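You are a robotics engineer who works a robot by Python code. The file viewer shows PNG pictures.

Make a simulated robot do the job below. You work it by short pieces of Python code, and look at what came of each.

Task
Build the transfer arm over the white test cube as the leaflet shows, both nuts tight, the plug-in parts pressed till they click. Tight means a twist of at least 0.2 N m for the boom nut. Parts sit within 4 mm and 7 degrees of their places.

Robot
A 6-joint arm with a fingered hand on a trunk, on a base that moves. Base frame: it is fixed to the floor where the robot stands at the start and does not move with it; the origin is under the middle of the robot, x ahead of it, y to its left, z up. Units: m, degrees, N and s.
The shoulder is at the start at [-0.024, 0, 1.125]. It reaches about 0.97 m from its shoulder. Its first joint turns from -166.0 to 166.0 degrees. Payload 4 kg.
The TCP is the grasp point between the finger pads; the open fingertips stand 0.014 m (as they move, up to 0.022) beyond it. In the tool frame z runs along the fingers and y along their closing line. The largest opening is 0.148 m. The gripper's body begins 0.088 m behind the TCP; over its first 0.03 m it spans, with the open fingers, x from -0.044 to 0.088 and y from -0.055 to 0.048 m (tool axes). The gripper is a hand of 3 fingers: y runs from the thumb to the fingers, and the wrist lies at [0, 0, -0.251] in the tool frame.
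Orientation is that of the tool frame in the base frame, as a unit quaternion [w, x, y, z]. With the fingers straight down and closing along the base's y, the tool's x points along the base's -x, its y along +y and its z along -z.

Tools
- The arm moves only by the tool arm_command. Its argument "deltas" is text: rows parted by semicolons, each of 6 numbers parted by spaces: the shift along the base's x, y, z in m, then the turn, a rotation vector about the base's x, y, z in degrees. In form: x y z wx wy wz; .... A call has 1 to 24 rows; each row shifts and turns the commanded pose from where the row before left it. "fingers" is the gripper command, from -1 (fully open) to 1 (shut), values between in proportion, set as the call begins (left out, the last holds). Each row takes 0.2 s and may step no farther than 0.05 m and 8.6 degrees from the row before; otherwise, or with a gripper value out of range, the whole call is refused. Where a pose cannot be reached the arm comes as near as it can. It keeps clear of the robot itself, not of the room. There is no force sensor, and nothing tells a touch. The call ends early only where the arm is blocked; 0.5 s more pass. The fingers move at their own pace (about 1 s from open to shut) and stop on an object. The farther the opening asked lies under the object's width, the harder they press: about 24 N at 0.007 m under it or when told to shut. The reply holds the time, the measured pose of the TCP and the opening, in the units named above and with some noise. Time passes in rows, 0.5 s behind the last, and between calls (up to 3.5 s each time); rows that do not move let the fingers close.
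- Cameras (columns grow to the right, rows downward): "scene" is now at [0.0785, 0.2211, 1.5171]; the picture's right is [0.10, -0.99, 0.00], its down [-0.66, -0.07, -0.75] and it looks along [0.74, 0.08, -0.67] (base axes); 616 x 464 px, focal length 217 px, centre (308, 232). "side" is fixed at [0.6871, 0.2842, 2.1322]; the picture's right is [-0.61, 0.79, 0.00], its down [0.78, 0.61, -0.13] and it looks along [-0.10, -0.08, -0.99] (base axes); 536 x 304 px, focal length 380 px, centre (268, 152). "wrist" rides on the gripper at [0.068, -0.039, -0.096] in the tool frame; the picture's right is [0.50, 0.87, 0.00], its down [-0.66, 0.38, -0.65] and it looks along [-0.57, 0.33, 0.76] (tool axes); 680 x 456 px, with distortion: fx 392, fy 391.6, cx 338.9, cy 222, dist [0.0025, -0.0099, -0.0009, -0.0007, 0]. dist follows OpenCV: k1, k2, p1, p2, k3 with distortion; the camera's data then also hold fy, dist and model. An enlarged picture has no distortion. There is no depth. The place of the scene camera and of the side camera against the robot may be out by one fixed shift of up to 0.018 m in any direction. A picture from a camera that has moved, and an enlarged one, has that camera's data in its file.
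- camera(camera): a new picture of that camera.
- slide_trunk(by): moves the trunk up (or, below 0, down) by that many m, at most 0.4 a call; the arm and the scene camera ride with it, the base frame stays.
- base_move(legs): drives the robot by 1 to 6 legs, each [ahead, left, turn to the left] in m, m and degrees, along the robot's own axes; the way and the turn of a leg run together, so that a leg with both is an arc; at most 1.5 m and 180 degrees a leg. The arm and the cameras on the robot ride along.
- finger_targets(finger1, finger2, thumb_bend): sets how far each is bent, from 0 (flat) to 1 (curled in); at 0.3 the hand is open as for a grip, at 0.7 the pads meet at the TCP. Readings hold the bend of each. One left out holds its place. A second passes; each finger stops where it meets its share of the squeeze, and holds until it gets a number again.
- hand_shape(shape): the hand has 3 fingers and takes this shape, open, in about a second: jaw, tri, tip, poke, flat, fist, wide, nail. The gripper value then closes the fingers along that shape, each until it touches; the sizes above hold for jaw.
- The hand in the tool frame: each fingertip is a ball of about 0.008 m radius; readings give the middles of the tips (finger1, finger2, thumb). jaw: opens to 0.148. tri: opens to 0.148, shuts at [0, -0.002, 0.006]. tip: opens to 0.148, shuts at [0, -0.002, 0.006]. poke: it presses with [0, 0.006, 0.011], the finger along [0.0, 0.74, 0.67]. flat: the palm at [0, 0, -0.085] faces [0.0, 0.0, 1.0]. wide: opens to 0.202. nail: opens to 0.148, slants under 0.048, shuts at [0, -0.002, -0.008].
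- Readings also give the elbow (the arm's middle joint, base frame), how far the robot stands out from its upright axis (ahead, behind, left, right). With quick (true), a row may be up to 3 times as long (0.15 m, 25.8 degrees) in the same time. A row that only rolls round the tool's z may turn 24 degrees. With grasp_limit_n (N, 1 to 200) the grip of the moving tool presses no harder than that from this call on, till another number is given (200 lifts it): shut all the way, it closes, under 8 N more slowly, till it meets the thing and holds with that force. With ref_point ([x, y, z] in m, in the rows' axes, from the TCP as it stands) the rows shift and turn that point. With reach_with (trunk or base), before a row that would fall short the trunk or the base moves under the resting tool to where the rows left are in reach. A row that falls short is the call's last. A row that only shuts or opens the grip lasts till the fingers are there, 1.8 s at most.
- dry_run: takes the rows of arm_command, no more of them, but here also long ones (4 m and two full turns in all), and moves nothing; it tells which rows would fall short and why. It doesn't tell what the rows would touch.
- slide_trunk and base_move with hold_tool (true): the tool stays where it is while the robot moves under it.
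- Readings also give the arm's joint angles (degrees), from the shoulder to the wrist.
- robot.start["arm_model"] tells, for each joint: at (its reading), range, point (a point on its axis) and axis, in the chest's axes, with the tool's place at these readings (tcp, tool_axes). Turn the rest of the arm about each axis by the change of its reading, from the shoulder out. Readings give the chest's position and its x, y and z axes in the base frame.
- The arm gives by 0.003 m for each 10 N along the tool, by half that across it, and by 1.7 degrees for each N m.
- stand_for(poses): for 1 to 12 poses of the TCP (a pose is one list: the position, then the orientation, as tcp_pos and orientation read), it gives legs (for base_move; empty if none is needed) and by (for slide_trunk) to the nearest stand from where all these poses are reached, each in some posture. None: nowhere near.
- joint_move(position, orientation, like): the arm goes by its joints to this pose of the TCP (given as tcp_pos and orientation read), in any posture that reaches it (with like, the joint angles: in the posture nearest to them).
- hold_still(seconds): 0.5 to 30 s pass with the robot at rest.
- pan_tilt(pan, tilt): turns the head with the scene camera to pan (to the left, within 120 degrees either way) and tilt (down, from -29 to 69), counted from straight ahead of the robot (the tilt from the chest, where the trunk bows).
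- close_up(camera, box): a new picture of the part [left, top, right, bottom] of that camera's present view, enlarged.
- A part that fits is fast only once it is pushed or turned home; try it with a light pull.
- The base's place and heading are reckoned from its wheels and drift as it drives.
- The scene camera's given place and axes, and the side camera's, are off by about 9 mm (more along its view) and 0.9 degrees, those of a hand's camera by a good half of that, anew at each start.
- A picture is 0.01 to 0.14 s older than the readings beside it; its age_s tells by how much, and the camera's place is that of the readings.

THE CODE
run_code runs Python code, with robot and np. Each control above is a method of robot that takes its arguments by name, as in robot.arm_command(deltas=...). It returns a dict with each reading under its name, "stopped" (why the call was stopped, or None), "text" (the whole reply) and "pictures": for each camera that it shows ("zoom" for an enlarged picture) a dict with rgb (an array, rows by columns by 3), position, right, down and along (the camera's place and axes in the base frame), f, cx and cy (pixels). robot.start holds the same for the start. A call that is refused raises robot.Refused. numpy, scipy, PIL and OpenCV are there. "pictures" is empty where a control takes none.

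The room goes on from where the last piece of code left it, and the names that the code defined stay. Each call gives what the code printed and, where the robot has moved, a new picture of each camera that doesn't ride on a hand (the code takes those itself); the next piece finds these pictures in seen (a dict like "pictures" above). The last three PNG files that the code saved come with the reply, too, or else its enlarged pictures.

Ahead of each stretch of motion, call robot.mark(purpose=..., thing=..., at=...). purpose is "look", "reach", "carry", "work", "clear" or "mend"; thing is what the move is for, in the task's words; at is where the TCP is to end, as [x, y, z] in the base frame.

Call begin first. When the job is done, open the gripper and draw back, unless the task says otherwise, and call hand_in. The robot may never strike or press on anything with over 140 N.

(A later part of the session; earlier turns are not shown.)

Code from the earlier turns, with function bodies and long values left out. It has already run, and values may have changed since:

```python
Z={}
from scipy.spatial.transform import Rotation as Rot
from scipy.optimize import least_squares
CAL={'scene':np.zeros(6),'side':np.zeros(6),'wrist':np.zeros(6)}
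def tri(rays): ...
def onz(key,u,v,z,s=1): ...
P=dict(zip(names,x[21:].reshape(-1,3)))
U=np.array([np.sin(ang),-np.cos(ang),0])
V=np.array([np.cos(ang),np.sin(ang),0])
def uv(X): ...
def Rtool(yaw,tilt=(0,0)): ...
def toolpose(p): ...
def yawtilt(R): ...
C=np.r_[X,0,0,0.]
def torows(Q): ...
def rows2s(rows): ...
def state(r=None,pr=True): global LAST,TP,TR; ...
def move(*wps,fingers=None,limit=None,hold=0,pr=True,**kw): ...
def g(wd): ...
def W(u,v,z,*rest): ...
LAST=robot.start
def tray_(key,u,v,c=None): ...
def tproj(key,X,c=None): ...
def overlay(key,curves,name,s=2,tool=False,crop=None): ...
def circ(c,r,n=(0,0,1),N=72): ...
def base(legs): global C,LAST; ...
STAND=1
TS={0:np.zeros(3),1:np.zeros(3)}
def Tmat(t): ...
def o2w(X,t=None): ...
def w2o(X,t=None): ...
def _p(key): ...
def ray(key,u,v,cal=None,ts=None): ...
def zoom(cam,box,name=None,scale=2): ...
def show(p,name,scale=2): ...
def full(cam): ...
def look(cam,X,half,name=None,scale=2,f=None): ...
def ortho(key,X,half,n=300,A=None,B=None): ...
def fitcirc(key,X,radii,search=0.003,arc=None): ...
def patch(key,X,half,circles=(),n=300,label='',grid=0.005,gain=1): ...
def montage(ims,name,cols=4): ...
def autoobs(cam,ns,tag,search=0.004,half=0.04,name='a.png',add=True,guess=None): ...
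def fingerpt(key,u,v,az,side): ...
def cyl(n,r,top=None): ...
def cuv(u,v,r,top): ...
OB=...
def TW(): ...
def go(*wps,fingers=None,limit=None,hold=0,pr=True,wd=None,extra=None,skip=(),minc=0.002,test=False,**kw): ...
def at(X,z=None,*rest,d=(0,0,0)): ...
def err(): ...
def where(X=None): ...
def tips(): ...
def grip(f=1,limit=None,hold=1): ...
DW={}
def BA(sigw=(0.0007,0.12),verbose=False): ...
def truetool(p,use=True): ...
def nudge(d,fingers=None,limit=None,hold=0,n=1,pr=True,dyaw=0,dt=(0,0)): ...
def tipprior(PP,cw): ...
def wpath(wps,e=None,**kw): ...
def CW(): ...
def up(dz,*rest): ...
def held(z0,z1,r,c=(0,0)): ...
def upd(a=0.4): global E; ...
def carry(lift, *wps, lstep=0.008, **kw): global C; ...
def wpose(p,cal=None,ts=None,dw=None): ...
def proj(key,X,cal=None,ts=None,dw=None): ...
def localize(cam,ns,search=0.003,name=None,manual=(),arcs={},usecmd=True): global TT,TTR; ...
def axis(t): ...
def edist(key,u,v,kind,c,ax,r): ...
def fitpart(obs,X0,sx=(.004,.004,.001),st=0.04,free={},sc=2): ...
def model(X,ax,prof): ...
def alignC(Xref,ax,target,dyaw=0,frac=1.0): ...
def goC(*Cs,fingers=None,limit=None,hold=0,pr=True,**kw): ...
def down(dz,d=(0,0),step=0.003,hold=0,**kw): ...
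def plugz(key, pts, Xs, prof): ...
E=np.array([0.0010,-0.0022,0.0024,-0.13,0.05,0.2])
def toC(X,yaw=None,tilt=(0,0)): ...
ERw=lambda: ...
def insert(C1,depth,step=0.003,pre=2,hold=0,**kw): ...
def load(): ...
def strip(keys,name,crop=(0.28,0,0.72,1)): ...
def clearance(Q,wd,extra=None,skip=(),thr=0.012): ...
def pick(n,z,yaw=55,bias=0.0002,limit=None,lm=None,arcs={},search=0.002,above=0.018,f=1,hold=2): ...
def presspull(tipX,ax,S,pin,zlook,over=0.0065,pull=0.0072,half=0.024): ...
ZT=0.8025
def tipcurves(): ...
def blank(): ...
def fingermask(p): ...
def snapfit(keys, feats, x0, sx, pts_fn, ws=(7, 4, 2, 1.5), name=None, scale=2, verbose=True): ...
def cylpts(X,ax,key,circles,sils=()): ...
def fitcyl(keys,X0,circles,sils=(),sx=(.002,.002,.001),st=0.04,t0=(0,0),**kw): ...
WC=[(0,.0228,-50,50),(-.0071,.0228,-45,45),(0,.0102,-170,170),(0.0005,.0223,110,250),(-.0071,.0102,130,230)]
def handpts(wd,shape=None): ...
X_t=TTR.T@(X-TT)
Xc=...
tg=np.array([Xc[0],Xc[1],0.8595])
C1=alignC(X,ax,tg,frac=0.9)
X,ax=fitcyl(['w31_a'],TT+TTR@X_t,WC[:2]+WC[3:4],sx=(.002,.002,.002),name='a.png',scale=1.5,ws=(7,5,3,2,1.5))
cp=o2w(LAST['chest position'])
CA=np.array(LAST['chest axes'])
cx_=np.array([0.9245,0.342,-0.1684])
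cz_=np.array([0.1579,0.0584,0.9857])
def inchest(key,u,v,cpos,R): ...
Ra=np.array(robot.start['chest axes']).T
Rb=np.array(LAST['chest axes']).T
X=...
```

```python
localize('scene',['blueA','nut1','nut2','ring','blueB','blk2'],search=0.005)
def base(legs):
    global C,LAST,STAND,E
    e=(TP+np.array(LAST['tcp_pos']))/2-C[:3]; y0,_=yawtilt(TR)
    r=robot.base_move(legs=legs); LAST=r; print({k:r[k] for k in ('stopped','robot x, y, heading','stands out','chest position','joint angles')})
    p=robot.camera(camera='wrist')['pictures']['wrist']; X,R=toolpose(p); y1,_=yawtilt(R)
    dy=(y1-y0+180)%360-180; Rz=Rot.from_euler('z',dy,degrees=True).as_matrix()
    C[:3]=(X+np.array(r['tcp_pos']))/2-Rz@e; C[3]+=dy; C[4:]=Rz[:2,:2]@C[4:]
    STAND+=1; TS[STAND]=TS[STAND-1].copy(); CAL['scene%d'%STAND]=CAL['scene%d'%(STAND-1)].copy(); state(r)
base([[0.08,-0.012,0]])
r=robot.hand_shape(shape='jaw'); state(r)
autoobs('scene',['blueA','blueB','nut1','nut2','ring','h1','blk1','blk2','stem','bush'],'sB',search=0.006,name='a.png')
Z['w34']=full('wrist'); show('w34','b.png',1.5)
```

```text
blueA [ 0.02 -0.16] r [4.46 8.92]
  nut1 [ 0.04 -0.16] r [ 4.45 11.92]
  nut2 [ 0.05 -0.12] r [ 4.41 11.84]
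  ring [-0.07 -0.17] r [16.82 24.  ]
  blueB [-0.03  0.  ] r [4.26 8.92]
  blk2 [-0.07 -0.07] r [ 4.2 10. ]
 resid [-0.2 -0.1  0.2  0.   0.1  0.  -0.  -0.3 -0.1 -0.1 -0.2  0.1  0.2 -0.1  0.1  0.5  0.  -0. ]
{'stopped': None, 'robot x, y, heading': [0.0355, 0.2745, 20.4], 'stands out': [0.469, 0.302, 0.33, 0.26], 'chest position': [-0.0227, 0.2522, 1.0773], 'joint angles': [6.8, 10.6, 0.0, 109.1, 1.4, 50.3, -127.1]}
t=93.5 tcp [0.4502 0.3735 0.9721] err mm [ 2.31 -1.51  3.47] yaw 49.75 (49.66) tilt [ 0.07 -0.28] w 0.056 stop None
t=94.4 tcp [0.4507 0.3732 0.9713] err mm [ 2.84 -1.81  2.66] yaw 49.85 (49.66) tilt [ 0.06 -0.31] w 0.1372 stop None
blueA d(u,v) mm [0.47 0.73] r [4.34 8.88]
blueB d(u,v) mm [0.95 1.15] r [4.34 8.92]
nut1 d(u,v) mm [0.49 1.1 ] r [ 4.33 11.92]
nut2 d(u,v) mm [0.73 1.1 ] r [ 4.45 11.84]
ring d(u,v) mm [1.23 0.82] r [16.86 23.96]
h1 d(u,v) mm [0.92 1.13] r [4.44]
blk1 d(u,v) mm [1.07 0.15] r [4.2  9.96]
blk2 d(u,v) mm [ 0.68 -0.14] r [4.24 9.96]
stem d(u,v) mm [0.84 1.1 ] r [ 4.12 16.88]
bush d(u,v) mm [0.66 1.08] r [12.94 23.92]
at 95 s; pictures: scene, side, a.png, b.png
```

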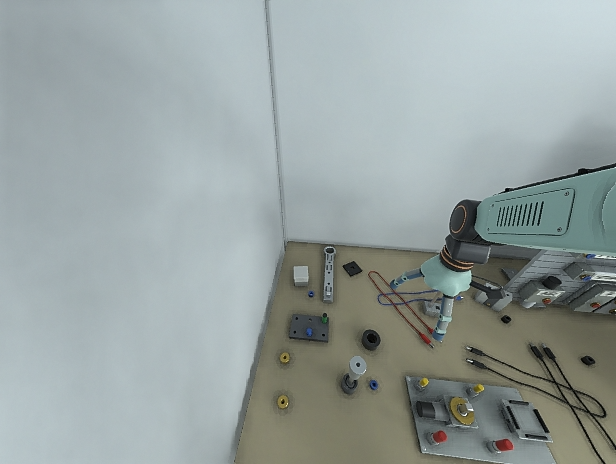

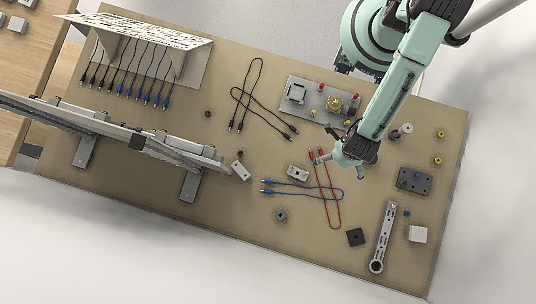

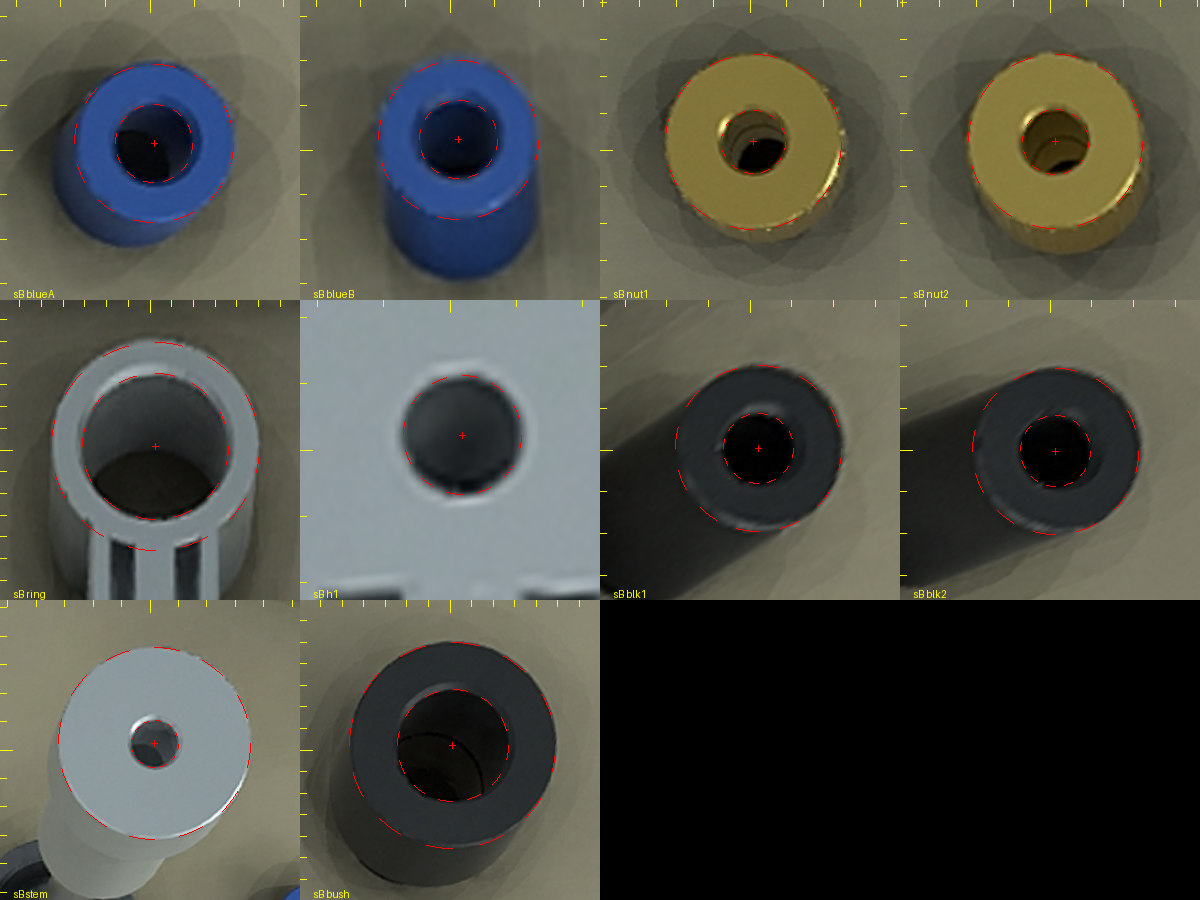

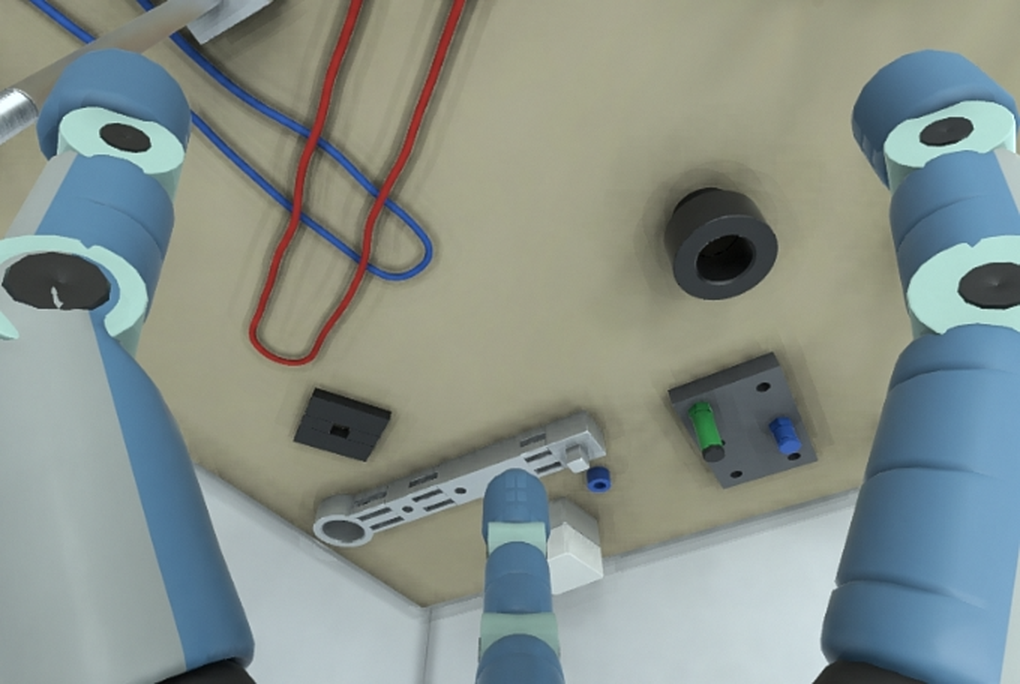

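```python
autoobs('wrist',['bush','ring','blueB','green','h2'],'w34',search=0.005,name=None)
DWs={k:v for k,v in DW.items()}
BA(sigw=(0.0009,0.12))
for n in ['sFL','sBR','shaft','plate','cw','rblock','sl1','sl2','blueB','h1','h2','ring']: print(n,uv(P[n]))
SH=np.mean([P[n] for n in ('sFL','sFR','sBL','sBR')],0)
def frame(x):
    # x: centre xyz, angle (rad, from U toward V... ccw seen from above), lean u, lean v
    az=axis(x[4:6]); a=np.cos(x[3])*U+np.sin(x[3])*V; a=a-az*(a@az); a/=np.linalg.norm(a); return np.array([a,np.cross(az,a),az]).T
def boxedges(x,key,lo,hi,ref=None,trim=0.12,n=9,only=None):
    R=frame(x); xr=x if ref is None else ref; o=frame(xr).T@(wpose(Z[key])[0]-xr[:3]); lo=np.array(lo,float); hi=np.array(hi,float); L=[]
    for d in range(3):
        i,j=[a for a in range(3) if a!=d]
        for si in (0,1):
            for sj in (0,1):
                vi=(o[i]>hi[i]) if si else (o[i]<lo[i]); vj=(o[j]>hi[j]) if sj else (o[j]<lo[j])
                if not (vi or vj): continue
                if only=='top' and not (d!=2 and sj): continue
                if only=='sil' and vi and vj: continue
                Pt=np.zeros((n,3)); Pt[:,d]=np.linspace(lo[d]+trim*(hi[d]-lo[d]),hi[d]-trim*(hi[d]-lo[d]),n); Pt[:,i]=(hi if si else lo)[i]; Pt[:,j]=(hi if sj else lo)[j]
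                L.append(x[:3]+Pt@R.T)
    return L
def pp(x,sd=None): print(' uvz',uv(x[:3]),'ang %.2f'%np.degrees(x[3]),'lean',np.round(np.degrees(x[4:6]),2),'rest',np.round(x[6:]*1e3,2),'' if sd is None else 'sd %s %s'%(np.round(sd[:3]*1e3,2),np.round(np.degrees(sd[3:6]),2)))
Z['s35']=look('scene',W(-0.523,0.703,0.83),0.04); Z['s35p']=look('scene',P['plate'],0.04); Z['d35p']=look('side',P['plate'],0.04)
x0=np.r_[W(-0.5235,0.704,0.8525),np.radians(10),0,0,0.0245]
xc,sd=snapfit(['s35','d33'],None,x0,[.003,.003,.002,.05,1e-4,1e-4,.001],lambda x,k:boxedges(x,k,[-x[6],-x[6],ZT-x[2]],[x[6],x[6],0],ref=x0),name='a.png',scale=1.2,ws=(12,8,4,2)); pp(xc,sd)
Z['s35t']=look('scene',W(0.006,0.362,0.845),0.05); Z['d35t']=look('side',W(0.006,0.362,0.845),0.05)
montage([patch(k,np.array(W(0.006,0.3625,0.8535)),0.04,n=480,label=k) for k in ('w1_a','s35t','d35t')],'b.png',3)
montage([patch(k,P['plate'],0.04,n=480,label=k,gain=2) for k in ('s35p','d35p')],'c.png',3)
```

```text
bush d(u,v) mm [1.95 1.74] r [12.98 24.2 ]
ring d(u,v) mm [1.25 1.23] r [16.74 24.16]
blueB d(u,v) mm [1.35 1.41] r [4.3  8.88]
green d(u,v) mm [-0.57  1.82] r [6.48]
h2 d(u,v) mm [1.35 1.33] r [4.36]
rms 0.73 wrist [-2.1825  2.6591 -7.0731 -6.9484  1.3088  1.2612] sd [0.3499 0.7389 1.1345 1.4039 2.2419 2.2212] 
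TS [[ 0.0487 -2.3228  5.8439]
 [-3.829  -0.3969  2.357 ]] dw rms [0.3825 0.4311 0.4039 0.5151 1.2695 1.4532]
  big ('s_rack', 'yel2') [-3.4351  0.7429]
  big ('w34_green', 'green') [-0.0648 -4.5444]
sFL [-0.1942  0.3143  0.8304]
sBR [-0.0704  0.4102  0.8304]
shaft [-0.1322  0.3627  0.8914]
plate [-0.3349  0.7764  0.8109]
cw [-0.0666  0.7825  0.8291]
rblock [-0.0797  0.628   0.8287]
sl1 [0.0863 0.6915 0.8728]
sl2 [0.1274 0.6667 0.8729]
blueB [-0.4818  0.6473  0.8143]
h1 [-0.4241  0.687   0.8229]
h2 [-0.4238  0.7346  0.823 ]
ring [-0.4235  0.8486  0.8224]
 snap n [62, 80] median px 0.28
 uvz [-0.5236  0.7044  0.8525] ang 9.05 lean [ 0. -0.] rest [24.9] sd [0.08 0.09 0.25] [0.19 0.01 0.01]
at 95 s; pictures: a.png, b.png, c.png
```

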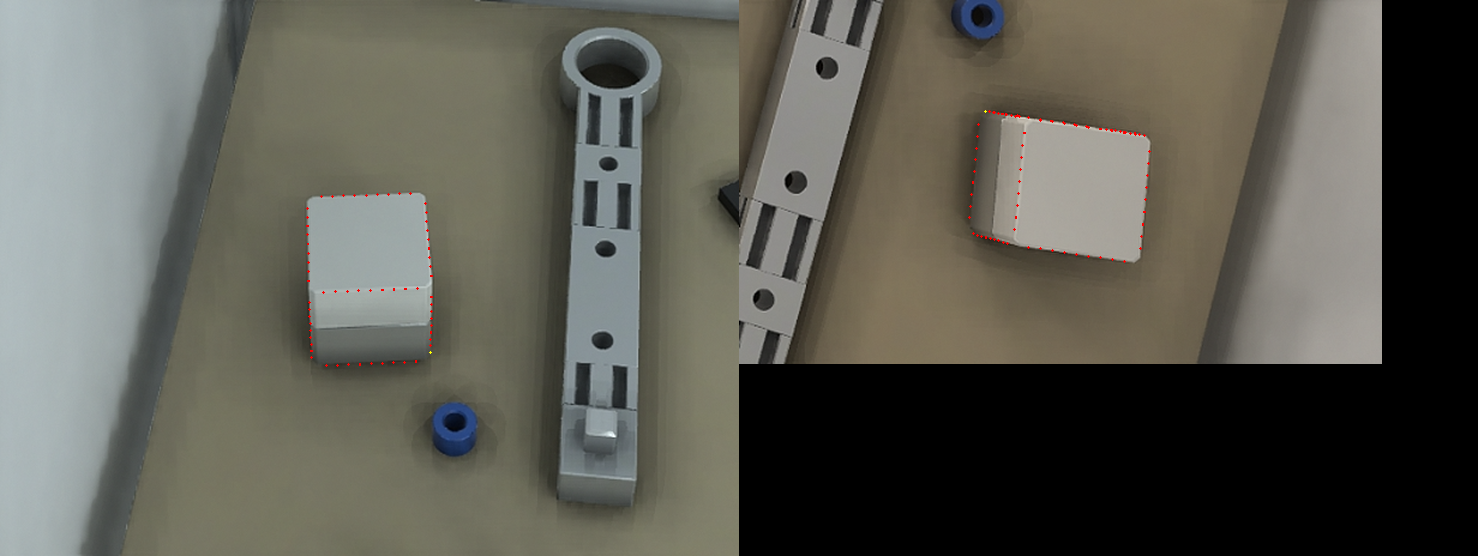

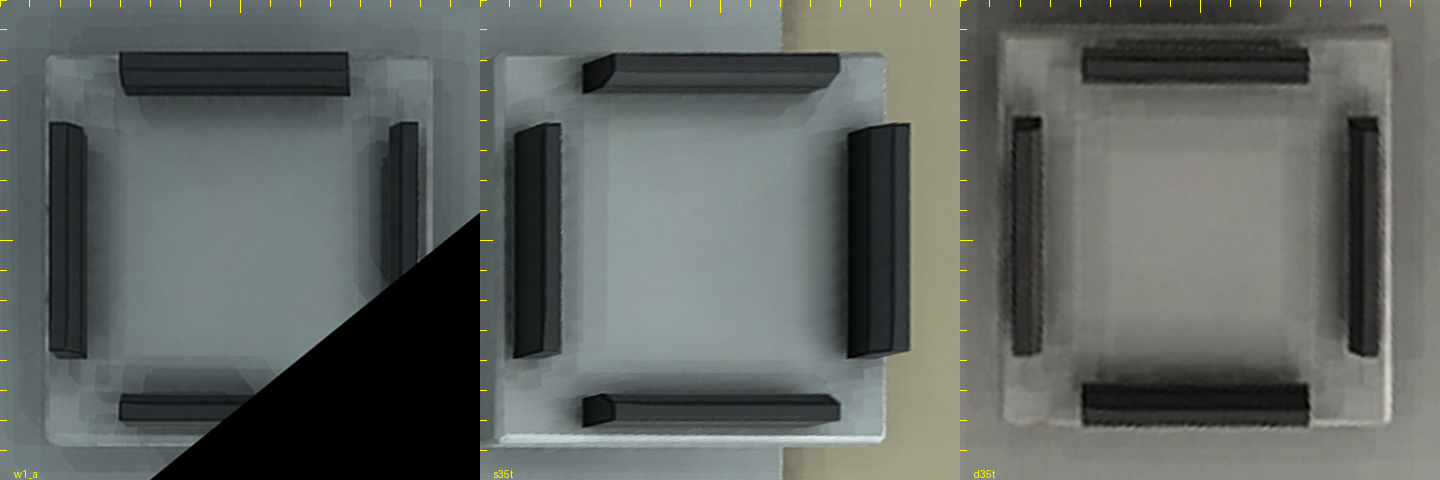

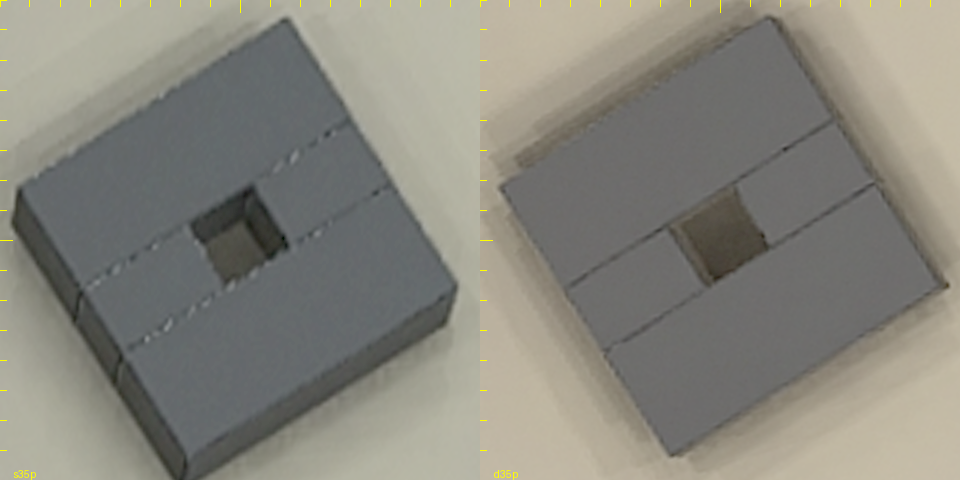

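```python
E=np.array([0.002,-0.002,0.0022,0.1,0.05,-0.1])
def bendof(rho): return float(0.3+(0.082-rho)/0.185)
def ft(**kw):
    r=robot.finger_targets(**kw); state(r); tips(); return r
def boxR(x): return frame(x)
def graspC(x,off,z,k=0):
    # thumb along the box's +a axis turned by k*90; box centre lies off toward the thumb
    a=np.degrees(x[3])+90*k; d=np.cos(np.radians(a))*U+np.sin(np.radians(a))*V
    return at(x[:3]-d*off,z,a+20.8)
for n in ('washer','blueA'): pass
OB['cube']=[(xc[:2]+(frame(xc)@[a,b,0])[:2],0.006,0.8525) for a in np.linspace(-.019,.019,5) for b in np.linspace(-.019,.019,5)]
G=graspC(xc,0.0225,0.841); print(uv(np.array(G[:3])),G[3])
robot.mark(purpose='reach',thing='white test cube',at=G[:3])
ft(finger1=bendof(.029),finger2=bendof(.029),thumb_bend=bendof(.062))
go(at(G,0.93,G[3]),at(G,0.878,G[3]),blend=0.04,wd=0.108,hold=1); upd(0.6)
localize('wrist',['blueB','h1','h2'],search=0.003)
Z['w36']=look('wrist',xc[:3]-[0,0,0.015],0.055)
xw,sd=snapfit(['w36'],None,xc,[.002,.002,.0005,.02,1e-4,1e-4,.0003],lambda x,k:boxedges(x,k,[-x[6],-x[6],ZT-x[2]],[x[6],x[6],0],ref=xc,only='top'),name='a.png',scale=1.5,ws=(8,4,2)); pp(xw,sd)
```

```text
[-0.5459  0.7009  0.841 ] 29.84715111733562
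t=95.9 tcp [0.4507 0.3732 0.9713] err mm [ 2.84 -1.81  2.66] yaw 49.85 (49.66) tilt [ 0.06 -0.31] w 0.0736 stop None
tips r [34.9 35.5 65.3] z [9.1 8.2 6.2] centre [ -0.56 -18.24] R-8 39.07 bend [0.54, 0.54, 0.41]
12 rows; near: {}
t=99.3 tcp [0.4664 0.7573 0.8811] err mm [ 1.99 -3.82  5.29] yaw 29.73 (29.61) tilt [ 0.22 -0.03] w 0.0684 stop None
E [ 2.3  -3.11  3.64] [ 0.11  0.18 -0.12] last [ 2.51 -3.84  4.6 ]
  blueB [2.94 2.81] r [4.3  8.88]
  h1 [ 0.38 -0.19] r [4.4]
  h2 [-1.87 -0.81] r [4.36]
 resid [  1.7   0.9  -2.9  -0.1  -0.9   0.9  21.1  -0.8   0.4   8.  -16.   -1.6]
 true tcp uvz [-0.5445  0.6997  0.8816] yaw 29.74 tilt [ 0.23 -0.05] true-cmd [ 1.35 -3.71  5.85]
 snap n [33] median px 0.62
 uvz [-0.5256  0.7037  0.8525] ang 9.98 lean [ 0. -0.] rest [25.09] sd [0.25 0.28 0.52] [0.58 0.01 0.01]
at 99 s; pictures: scene, side, a.png
```

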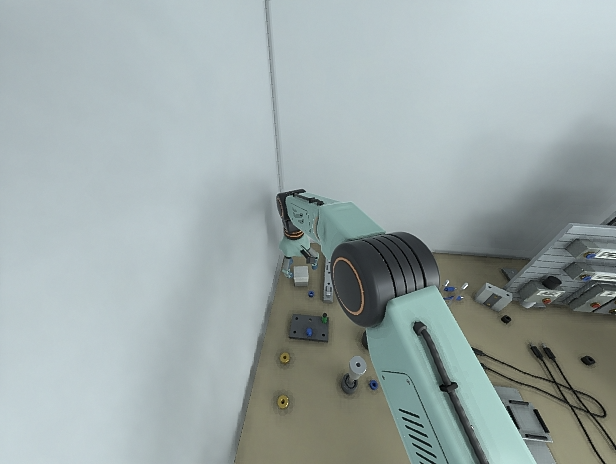

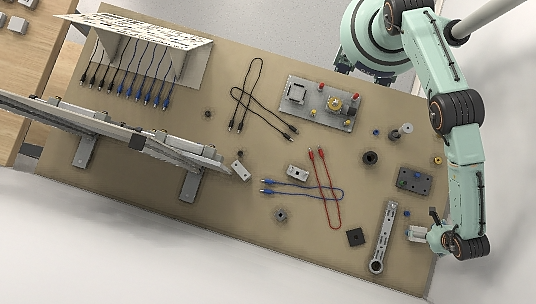

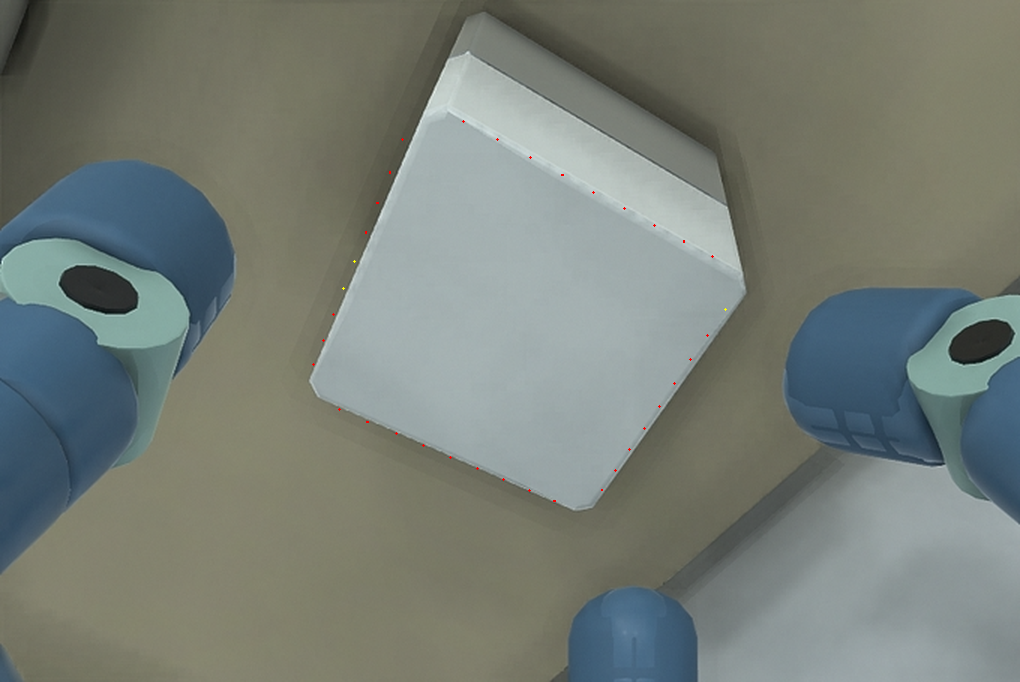

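```python
tips(); localize('wrist',[])
def boxinit(key,pts,z,sc,aref):
    Q=np.array([onz(key,u,v,z,sc) for u,v in pts]); c=Q.mean(0); A=[np.arctan2((b-a)@V,(b-a)@U) for a,b in zip(Q,np.roll(Q,-1,0))]
    a=aref+np.mean([((t-aref+np.pi/4)%(np.pi/2))-np.pi/4 for t in A]); print(' init',uv(c),np.degrees(a),[round(float(np.linalg.norm(b-a_))*1e3,1) for a_,b in zip(Q,np.roll(Q,-1,0))]); return np.r_[c,a,0,0]
x0=np.r_[boxinit('w36',[(438,104),(750,281),(588,517),(305,392)],0.852,1.5,xc[3]),0.025]
xw,sd=snapfit(['w36'],None,x0,[.002,.002,.0005,.02,1e-4,1e-4,.0003],lambda x,k:boxedges(x,k,[-x[6],-x[6],ZT-x[2]],[x[6],x[6],0],ref=xc,only='top'),name='a.png',scale=1,ws=(4,2)); pp(xw,sd)
print('in tool',TTR.T@(xw[:3]-TT)*1e3)
```

```text
tips r [30.8 29.4 64.3] z [6.4 6.1 6.1] centre [  1.45 -20.37] R-8 35.94 bend [0.58, 0.58, 0.42]
 resid [0. 0. 0. 0. 0. 0.]
 true tcp uvz [-0.5443  0.7007  0.88  ] yaw 29.87 tilt [ 0.22 -0.03] true-cmd [ 2.42 -3.53  4.18]
 init [-0.526  0.704  0.852] 8.986227774393244 [48.1, 49.6, 50.1, 49.5]
 snap n [36] median px 0.13
 uvz [-0.5258  0.7039  0.852 ] ang 9.13 lean [-0.  0.] rest [24.95] sd [0.21 0.23 0.49] [0.32 0.01 0.01]
in tool [ -0.1442 -18.8386  27.9558]
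at 99 s; pictures: a.png
```

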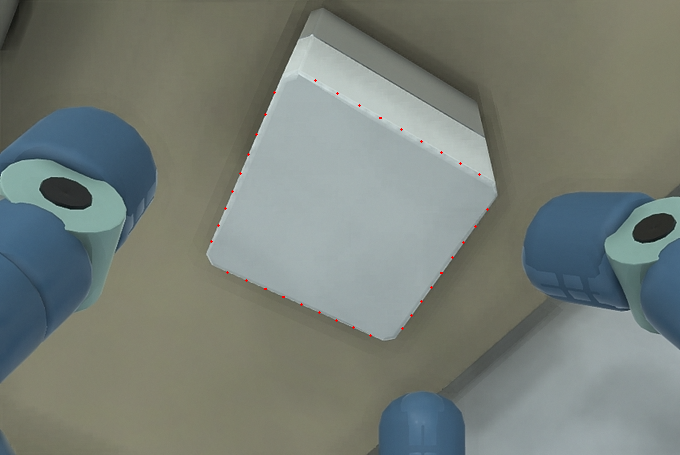

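```python
G=graspC(xw,0.0225,0.841); C1=toC(G,G[3]); print(C1-C)
goC(C1+[0,0,0.028,0,0,0],C1,step=0.016,blend=0.005)
ft(finger1=bendof(.020),finger2=bendof(.020),thumb_bend=bendof(.036))
localize('wrist',[]); Z['w37']=look('wrist',xw[:3]-[0,0,0.012],0.05,'a.png',1.5)
```

```text
[-0.0017  0.0033 -0.039   0.0676 -0.2248  0.0335]
t=100.5 tcp [0.4653 0.7607 0.8405] err mm [ 2.65 -3.78  3.71] yaw 29.71 (29.68) tilt [0.11 0.  ] w 0.0684 stop None
t=101.5 tcp [0.4653 0.7609 0.8401] err mm [ 2.65 -3.63  3.32] yaw 29.71 (29.68) tilt [ 0.2 -0. ] w 0.0482 stop None
tips r [25.5 25.2 43.6] z [7.4 7.8 7.3] centre [  0.07 -10.59] R-8 25.01 bend [0.6, 0.6, 0.51]
 resid [0. 0. 0. 0. 0. 0.]
 true tcp uvz [-0.5483  0.7002  0.84  ] yaw 29.85 tilt [ 0.2 -0. ] true-cmd [ 2.18 -3.29  3.16]
at 102 s; pictures: scene, side, a.png
```

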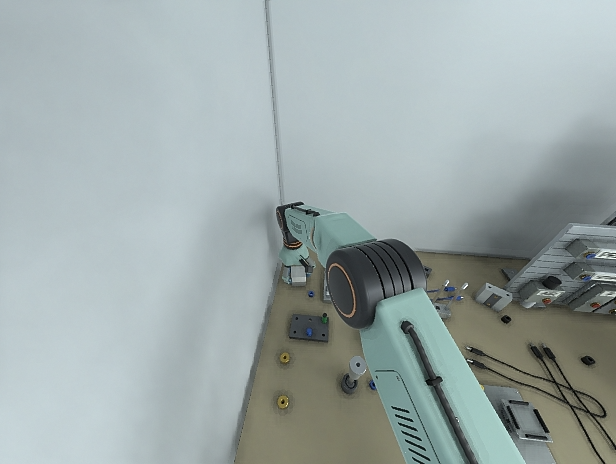

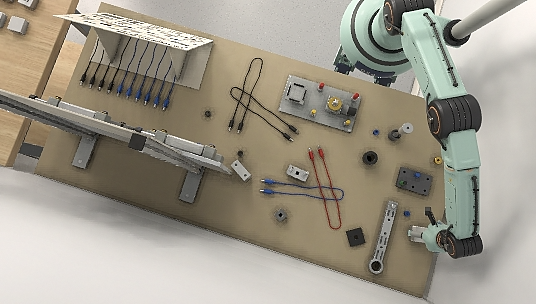

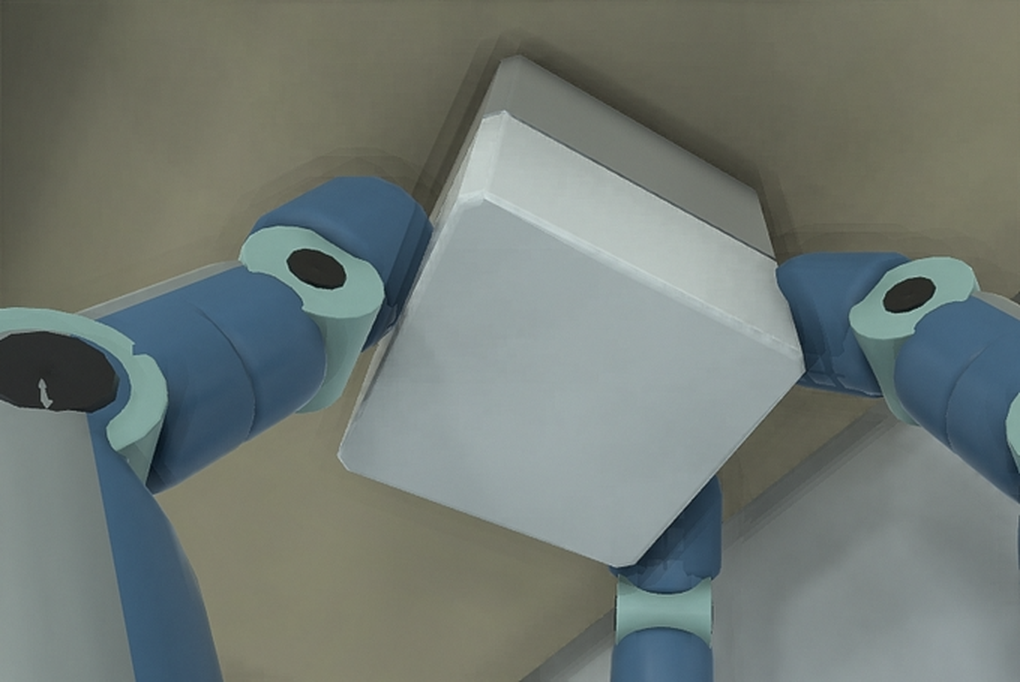

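```python
x0=np.r_[boxinit('w37',[(476,187),(810,358),(629,573),(333,464)],0.852,1.5,xc[3]),0.025]
def fitcube(k,x0,name='a.png',free=False,ws=(4,2),scale=1.5):
    x,sd=snapfit([k],None,x0,[.002,.002,.002 if free else .0005,.03,.03 if free else 1e-4,.03 if free else 1e-4,.0001],lambda x,k:boxedges(x,k,[-x[6],-x[6],-0.0495],[x[6],x[6],0],ref=x0),name=name,scale=scale,ws=ws); pp(x,sd)
    print('in tool',TTR.T@(x[:3]-TT)*1e3); return x
xw=fitcube('w37',x0,name=None,free=True)
def tipc(key):
    cv=[]; oc=wpose(Z[key])[0]
    for t in np.array(LAST['fingertips']):
        t=t.copy(); t[:2]*=1+0.0023/np.linalg.norm(t[:2]); t[2]-=0.0013; X=TT+TTR@t; cv.append((circ(X,0.0102,X-oc),'yellow'))
    return cv
overlay('w37',boxedges(xw,'w37',[-.025,-.025,-.0495],[.025,.025,0])+tipc('w37'),'a.png',1.5)
print(LAST['text'])
```

```text
init [-0.5348  0.702   0.852 ] 9.003517901217192 [47.5, 49.6, 49.8, 49.9]
 snap n [62] median px 0.25
 uvz [-0.5347  0.702   0.8518] ang 9.26 lean [-0.31 -0.58] rest [25.] sd [0.22 0.26 0.42] [0.21 0.24 0.19]
in tool [  0.3452 -13.7279 -11.8591]
clock: 101.5
tcp_pos: [0.4642, 0.7613, 0.8391]
orientation: [0.0, -0.256, 0.967, 0.002]
width: 0.0482
shape: fingers
bend: [0.6, 0.6, 0.51]
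fingertips: [[0.0203, 0.0155, 0.0074], [-0.0195, 0.016, 0.0078], [0.0001, -0.0436, 0.0073]]
joint angles: [-27.5, 54.1, 0.0, 53.7, -4.9, 63.4, -70.2]
elbow: [0.2518, 0.512, 1.2075]
trunk travel left (down, up): [-0.225, 0.092]
robot x, y, heading: [0.0358, 0.2746, 20.4]
stands out: [0.623, 0.302, 0.361, 0.26]
chest position: [-0.0227, 0.253, 1.0776]
chest axes: [[0.9246, 0.3416, -0.1685], [-0.3465, 0.938, 0.0], [0.158, 0.0584, 0.9857]]
head pan, tilt: [6.0, 41.8]
at 102 s; pictures: a.png
```

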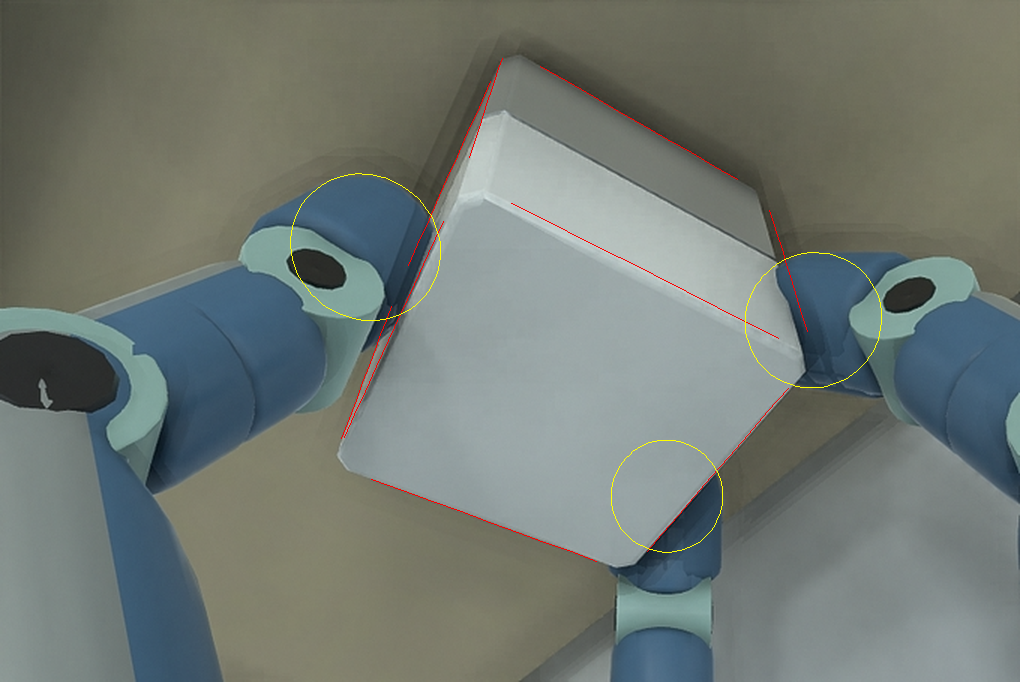

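```python
def handpts_asym():
    S=[]
    for t,az in zip(np.array(LAST['fingertips']),(30,150,270)):
        H=handpts(2*(np.linalg.norm(t[:2])-0.008)); i=(30,150,270).index(az); S.append(H[12*i:12*i+12])
    return np.vstack(S)
TRAY=np.array(W(0.0053,0.3626,0.847))
del OB['cube']
robot.mark(purpose='carry',thing='white test cube',at=at(TRAY,0.885))
X_t=TTR.T@(xw[:3]-TT); yawp=29.85-np.degrees(xw[3]); off=Rtool(yawp)@X_t; off[2]=0
ex=np.vstack([handpts_asym(),[[a,-0.0137+b,0.033,0.006] for a in (-.02,.02) for b in (-.02,.02)]])
E[:3]=[0.0022,-0.003,0.003]
carry(0.016,up(0.095),W(-0.3,0.55,0.94,25),W(-0.04,0.46,0.94,yawp),at(TRAY-off,0.93,yawp),at(TRAY-off,0.902,yawp),extra=ex,wd=0.035,blend=[0.04,0.08,0.04,0.012],step=0.038); upd(); tips()
localize('wrist',[])
Z['w38']=look('wrist',TRAY+[0,0,0.03],0.055,'a.png',2)
print(LAST['joint angles'])
```

```text
24 rows; near: {'tray': 9.0, 'wall': 11.1}
t=106.8 tcp [0.3402 0.1375 0.9   ] err mm [ 2.55 -2.52  1.05] yaw 20.66 (20.34) tilt [-0.02  0.16] w 0.0474 stop None
E [ 2.23 -3.14  2.33] [ 0.2   0.18 -0.06] last [ 2.28 -3.34  1.32]
tips r [24.4 24.5 44.2] z [6.5 6.7 6.3] centre [  0.03 -11.42] R-8 24.78 bend [0.61, 0.61, 0.51]
 resid [0. 0. 0. 0. 0. 0.]
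 true tcp uvz [-0.0082  0.363   0.9008] yaw 20.80 tilt [-0.02  0.16] true-cmd [ 2.26 -3.25  1.75]
[42.7, 9.0, 0.0, 131.6, 11.9, 33.0, -142.8]
at 107 s; pictures: scene, side, a.png
```

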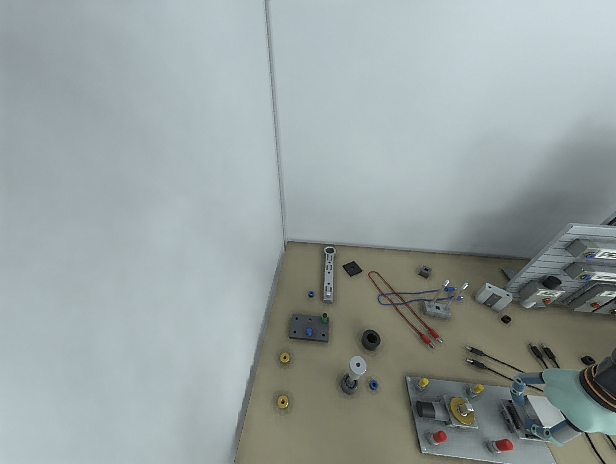

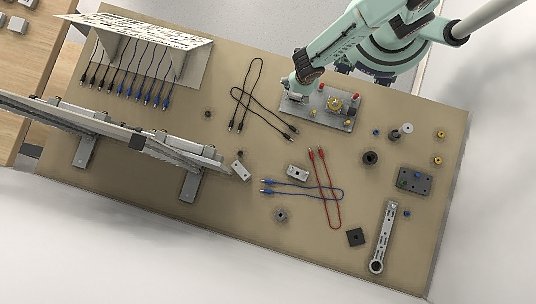

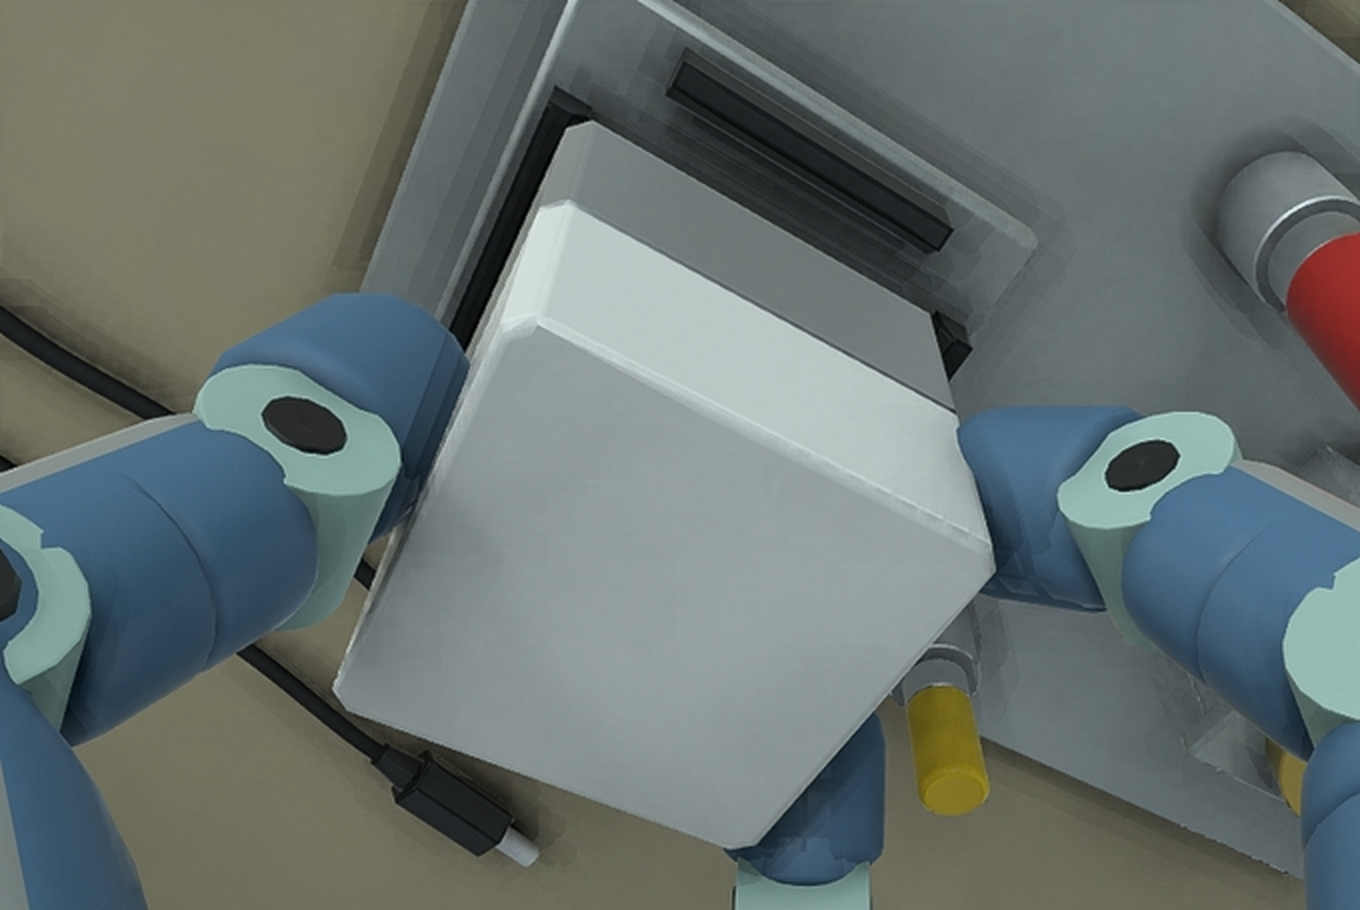

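```python
localize('wrist',[],manual=[('w38','yelBR',954/2,792/2),('w38',TRAY+0.019*U-0.0303*V,686/2,46/2),('w38',TRAY-0.019*U-0.0303*V,953/2,226/2)])
def fitbox(key,obs,x0,sx=(.003,.003,.002,.05,.04,.04),sc=2):
    # obs: (u,v,p0,p1): pixel lies on the box-frame line p0-p1 (p1 None: the point p0)
    def res(x):
        R=frame(x); r=list((x-x0[:6])/np.array(sx))
        for ob_ in obs:
            k=key if len(ob_)==4 else ob_[4]; u,v,p0,p1=ob_[:4]; o,d=ray(k,u/sc,v/sc); A=x[:3]+R@np.array(p0,float)*1e-3; sg=0.0002 if Z[k]['cam']=='wrist' else 0.0004
            if p1 is None: r+=[e/sg for e in edist(k,u/sc,v/sc,'p',A,None,0)]
            else: n=np.cross(d,R@(np.array(p1,float)-p0)); r.append((A-o)@n/np.linalg.norm(n)/sg)
        return r
    s=least_squares(res,x0[:6],x_scale=np.array(sx)); sd=np.sqrt(np.diag(np.linalg.inv(s.jac.T@s.jac))); pp(s.x,sd); print(' resid',np.round(s.fun,1),'in tool',np.round(TTR.T@(s.x[:3]-TT)*1e3,2)); return s.x
h=24.6
o=[(360,716,(0,h,0),(1,h,0)),(725,847,(0,h,0),(1,h,0)),(985,583,(-h,0,0),(-h,1,0)),(770,827,(-h,0,0),(-h,1,0)),(560,332,(0,-24.4,0),(1,-24.4,0)),(970,543,(0,-24.4,0),(1,-24.4,0)),
(600,124,(0,-24.7,-49.5),(1,-24.7,-49.5)),(925,309,(0,-24.7,-49.5),(1,-24.7,-49.5)),(580,206,(0,-25,-21),(1,-25,-21)),(950,407,(0,-25,-21),(1,-25,-21)),(490,345,(24.4,0,0),(24.4,1,0)),(345,670,(24.4,0,0),(24.4,1,0))]
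o=o[:8]+o[10:]
x1=fitbox('w38',o,np.r_[TT+TTR@X_t,0,0,0])
xw=fitcube('w38',np.r_[x1,0.025],name=None,free=True,ws=(3,2))
rail=[np.array([TRAY+a*U+b*V+[0,0,z] for a,b in q]) for z in (0,0.006) for q in ([(-.019,-.0303),(.019,-.0303),(.019,-.0257),(-.019,-.0257),(-.019,-.0303)],[(.0303,-.019),(.0303,.019),(.0257,.019),(.0257,-.019),(.0303,-.019)],[(-.0303,-.019),(-.0303,.019),(-.0257,.019),(-.0257,-.019),(-.0303,-.019)])]
overlay('w38',boxedges(xw,'w38',[-.025,-.025,-.0495],[.025,.025,0])+[(r,'yellow') for r in rail],'a.png',1.5)
print('bottom - tray',uv(xw[:3]-frame(xw)[:,2]*0.05-TRAY)*1e3)
```

```text
resid [-3.6  0.4  1.4 -0.5 -0.3 -1.5  0.8  0.3  0.6  3.5 -5.  -9.3]
 true tcp uvz [-0.0066  0.3648  0.9003] yaw 20.89 tilt [-0.06  0.03] true-cmd [ 4.53 -4.05  1.32]
 uvz [0.0082 0.3645 0.9131] ang 0.32 lean [-0.38  0.45] rest [] sd [0.18 0.16 0.28] [0.26 0.5  0.22]
 resid [ 0.1 -0.3  0.5  0.1 -0.2  0.2  0.5 -0.8  0.7 -0.2 -1.   0.9  0.5 -0.1 -0.7  0.3] in tool [  0.34 -14.83 -12.77]
 snap n [58] median px 0.26
 uvz [0.008  0.3651 0.9122] ang 0.55 lean [-0.54  0.32] rest [25.] sd [0.26 0.25 0.43] [0.26 0.28 0.21]
in tool [ -0.2542 -14.6319 -11.8248]
bottom - tray [ 3.1727  2.2083 15.1615]
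at 107 s; pictures: a.png
```

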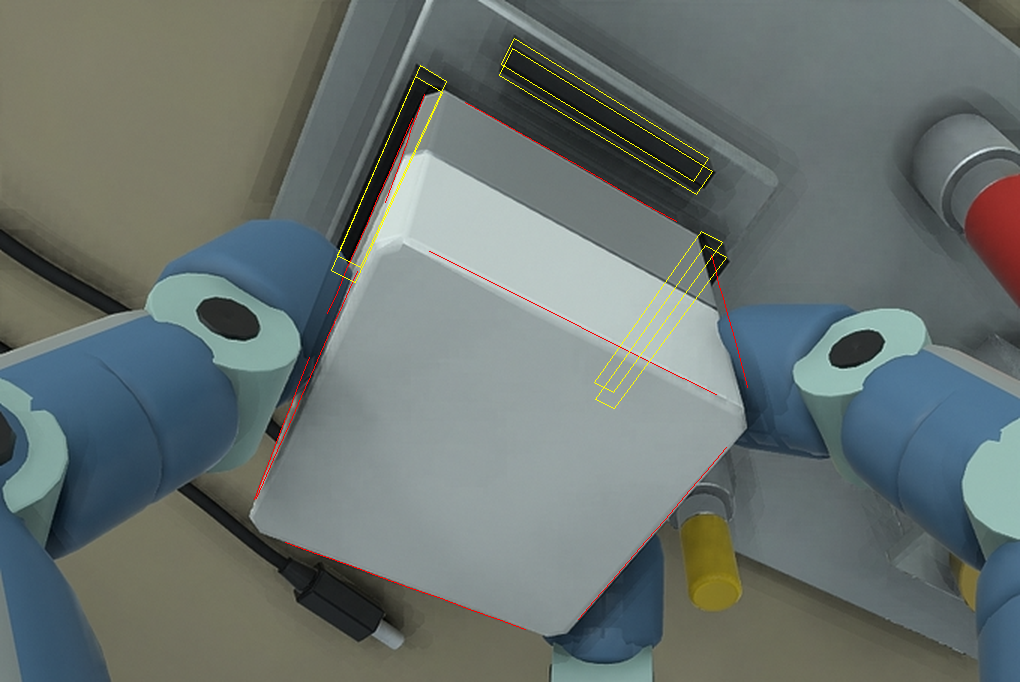

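```python
Z['w38b']=look('wrist',TRAY-0.025*V+[0,0,0.003],0.028,'b.png',1.5)
zt=np.array([0,0,0.006])
localize('wrist',[],manual=[('w38','yelBR',954/2,792/2),('w38',TRAY+0.019*U-0.0303*V,686/2,46/2),('w38',TRAY-0.019*U-0.0303*V+zt,953/2,228/2),('w38',TRAY-0.0303*U-0.019*V+zt,972/2,348/2)])
xw=fitcube('w38',np.r_[TT+TTR@[0,-0.0147,-0.012],xw[3:]],name=None,free=True,ws=(4,3,2))
overlay('w38b',boxedges(xw,'w38',[-.025,-.025,-.0495],[.025,.025,0])+[(r,'yellow') for r in rail],'b.png',1.5)
print('bottom - tray',uv(xw[:3]-frame(xw)[:,2]*0.05-TRAY)*1e3)
```

```text
resid [-3.6  0.4  2.1 -0.6 -0.3 -1.5  1.1  0.3  0.4  2.1 -0.8 -0.  -1.3 -3.4]
 true tcp uvz [-0.0068  0.3651  0.9   ] yaw 20.89 tilt [-0.05  0.03] true-cmd [ 4.71 -3.81  1.  ]
 snap n [59] median px 0.33
 uvz [0.0078 0.3654 0.9117] ang 0.61 lean [-0.56  0.35] rest [25.01] sd [0.26 0.24 0.42] [0.25 0.29 0.22]
in tool [ -0.3525 -14.6112 -11.7327]
bottom - tray [ 3.0173  2.5393 14.7473]
at 107 s; pictures: b.png
```

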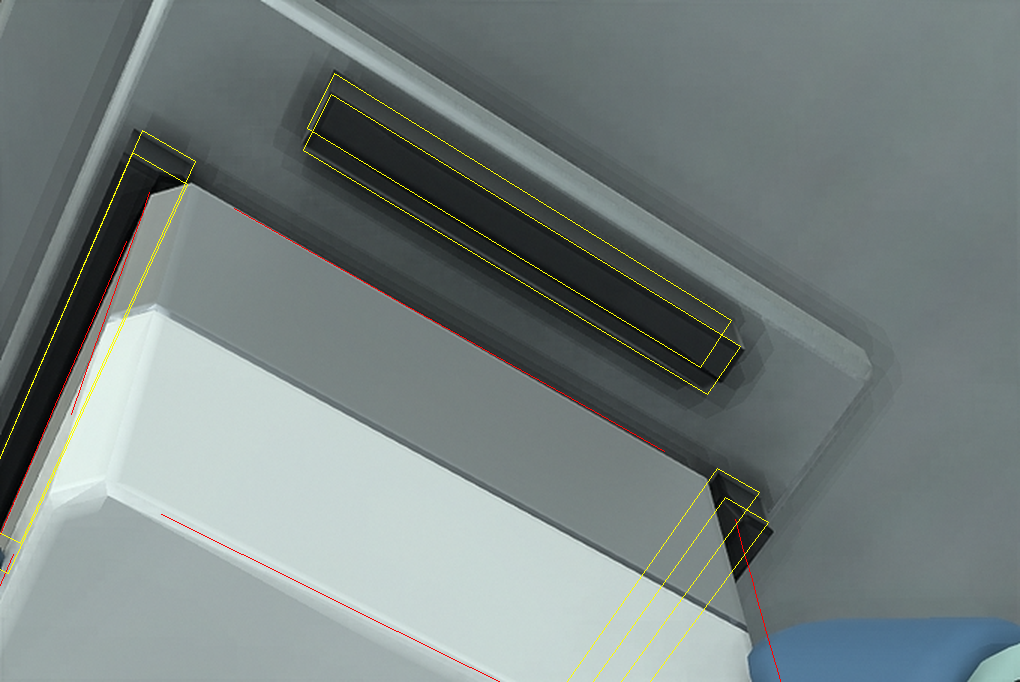

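```python
Rb=frame(xw); Bt=xw[:3]-Rb[:,2]*0.05; X_t=TTR.T@(xw[:3]-TT); R_t=TTR.T@Rb
def boxfromtool(X_t,R_t):
    R=TTR@R_t; a=R[:,0]; z=R[:,2]; return np.r_[TT+TTR@X_t,np.arctan2(a@V,a@U),z@U/z[2],z@V/z[2]]
C1=alignC(Bt,Rb[:,2],TRAY+[0,0,0.008],dyaw=-0.4,frac=0.7)
goC(C1,step=0.004,astep=2)
localize('wrist',[])
Z['w39']=look('wrist',TRAY+[0,0,0.02],0.05)
def railfn(x,k): 
    c=x[:3]; return [np.linspace(c+a[0]*U+a[1]*V+[0,0,a[2]],c+b[0]*U+b[1]*V+[0,0,b[2]],10) for a,b in (((-.017,-.0303,0),(.017,-.0303,0)),((-.017,-.0303,.006),(.017,-.0303,.006)),((.0303,-.017,0),(.0303,.005,0)),((.019,-.0300,.005),(.019,-.026,.005)),((-.019,-.0300,.005),(-.019,-.026,.005)))]
xw=fitcube('w39',np.r_[boxfromtool(X_t,R_t),0.025],name=None,free=True,ws=(4,3,2))
Z['s39']=look('scene',TRAY+[0,0,0.02],0.05,'b.png',1.5)
overlay('w39',boxedges(xw,'w39',[-.025,-.025,-.0495],[.025,.025,0])+[(r,'yellow') for r in rail],'a.png',2)
print('bottom - tray',uv(xw[:3]-frame(xw)[:,2]*0.05-TRAY)*1e3)
```

```text
t=107.8 tcp [0.3373 0.1384 0.895 ] err mm [ 2.99 -3.29  2.61] yaw 20.16 (19.94) tilt [-0.    0.15] w 0.0474 stop None
 resid [0. 0. 0. 0. 0. 0.]
 true tcp uvz [-0.0108  0.3608  0.8948] yaw 20.29 tilt [-0.    0.15] true-cmd [ 2.76 -3.2   2.47]
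 snap n [61] median px 0.38
 uvz [0.0038 0.361  0.9066] ang -0.10 lean [-0.44  0.39] rest [25.01] sd [0.27 0.25 0.43] [0.22 0.25 0.21]
in tool [ -0.2938 -14.5662 -11.7721]
bottom - tray [-1.1274 -1.8942  9.5876]
at 108 s; pictures: scene, side, b.png, a.png
```

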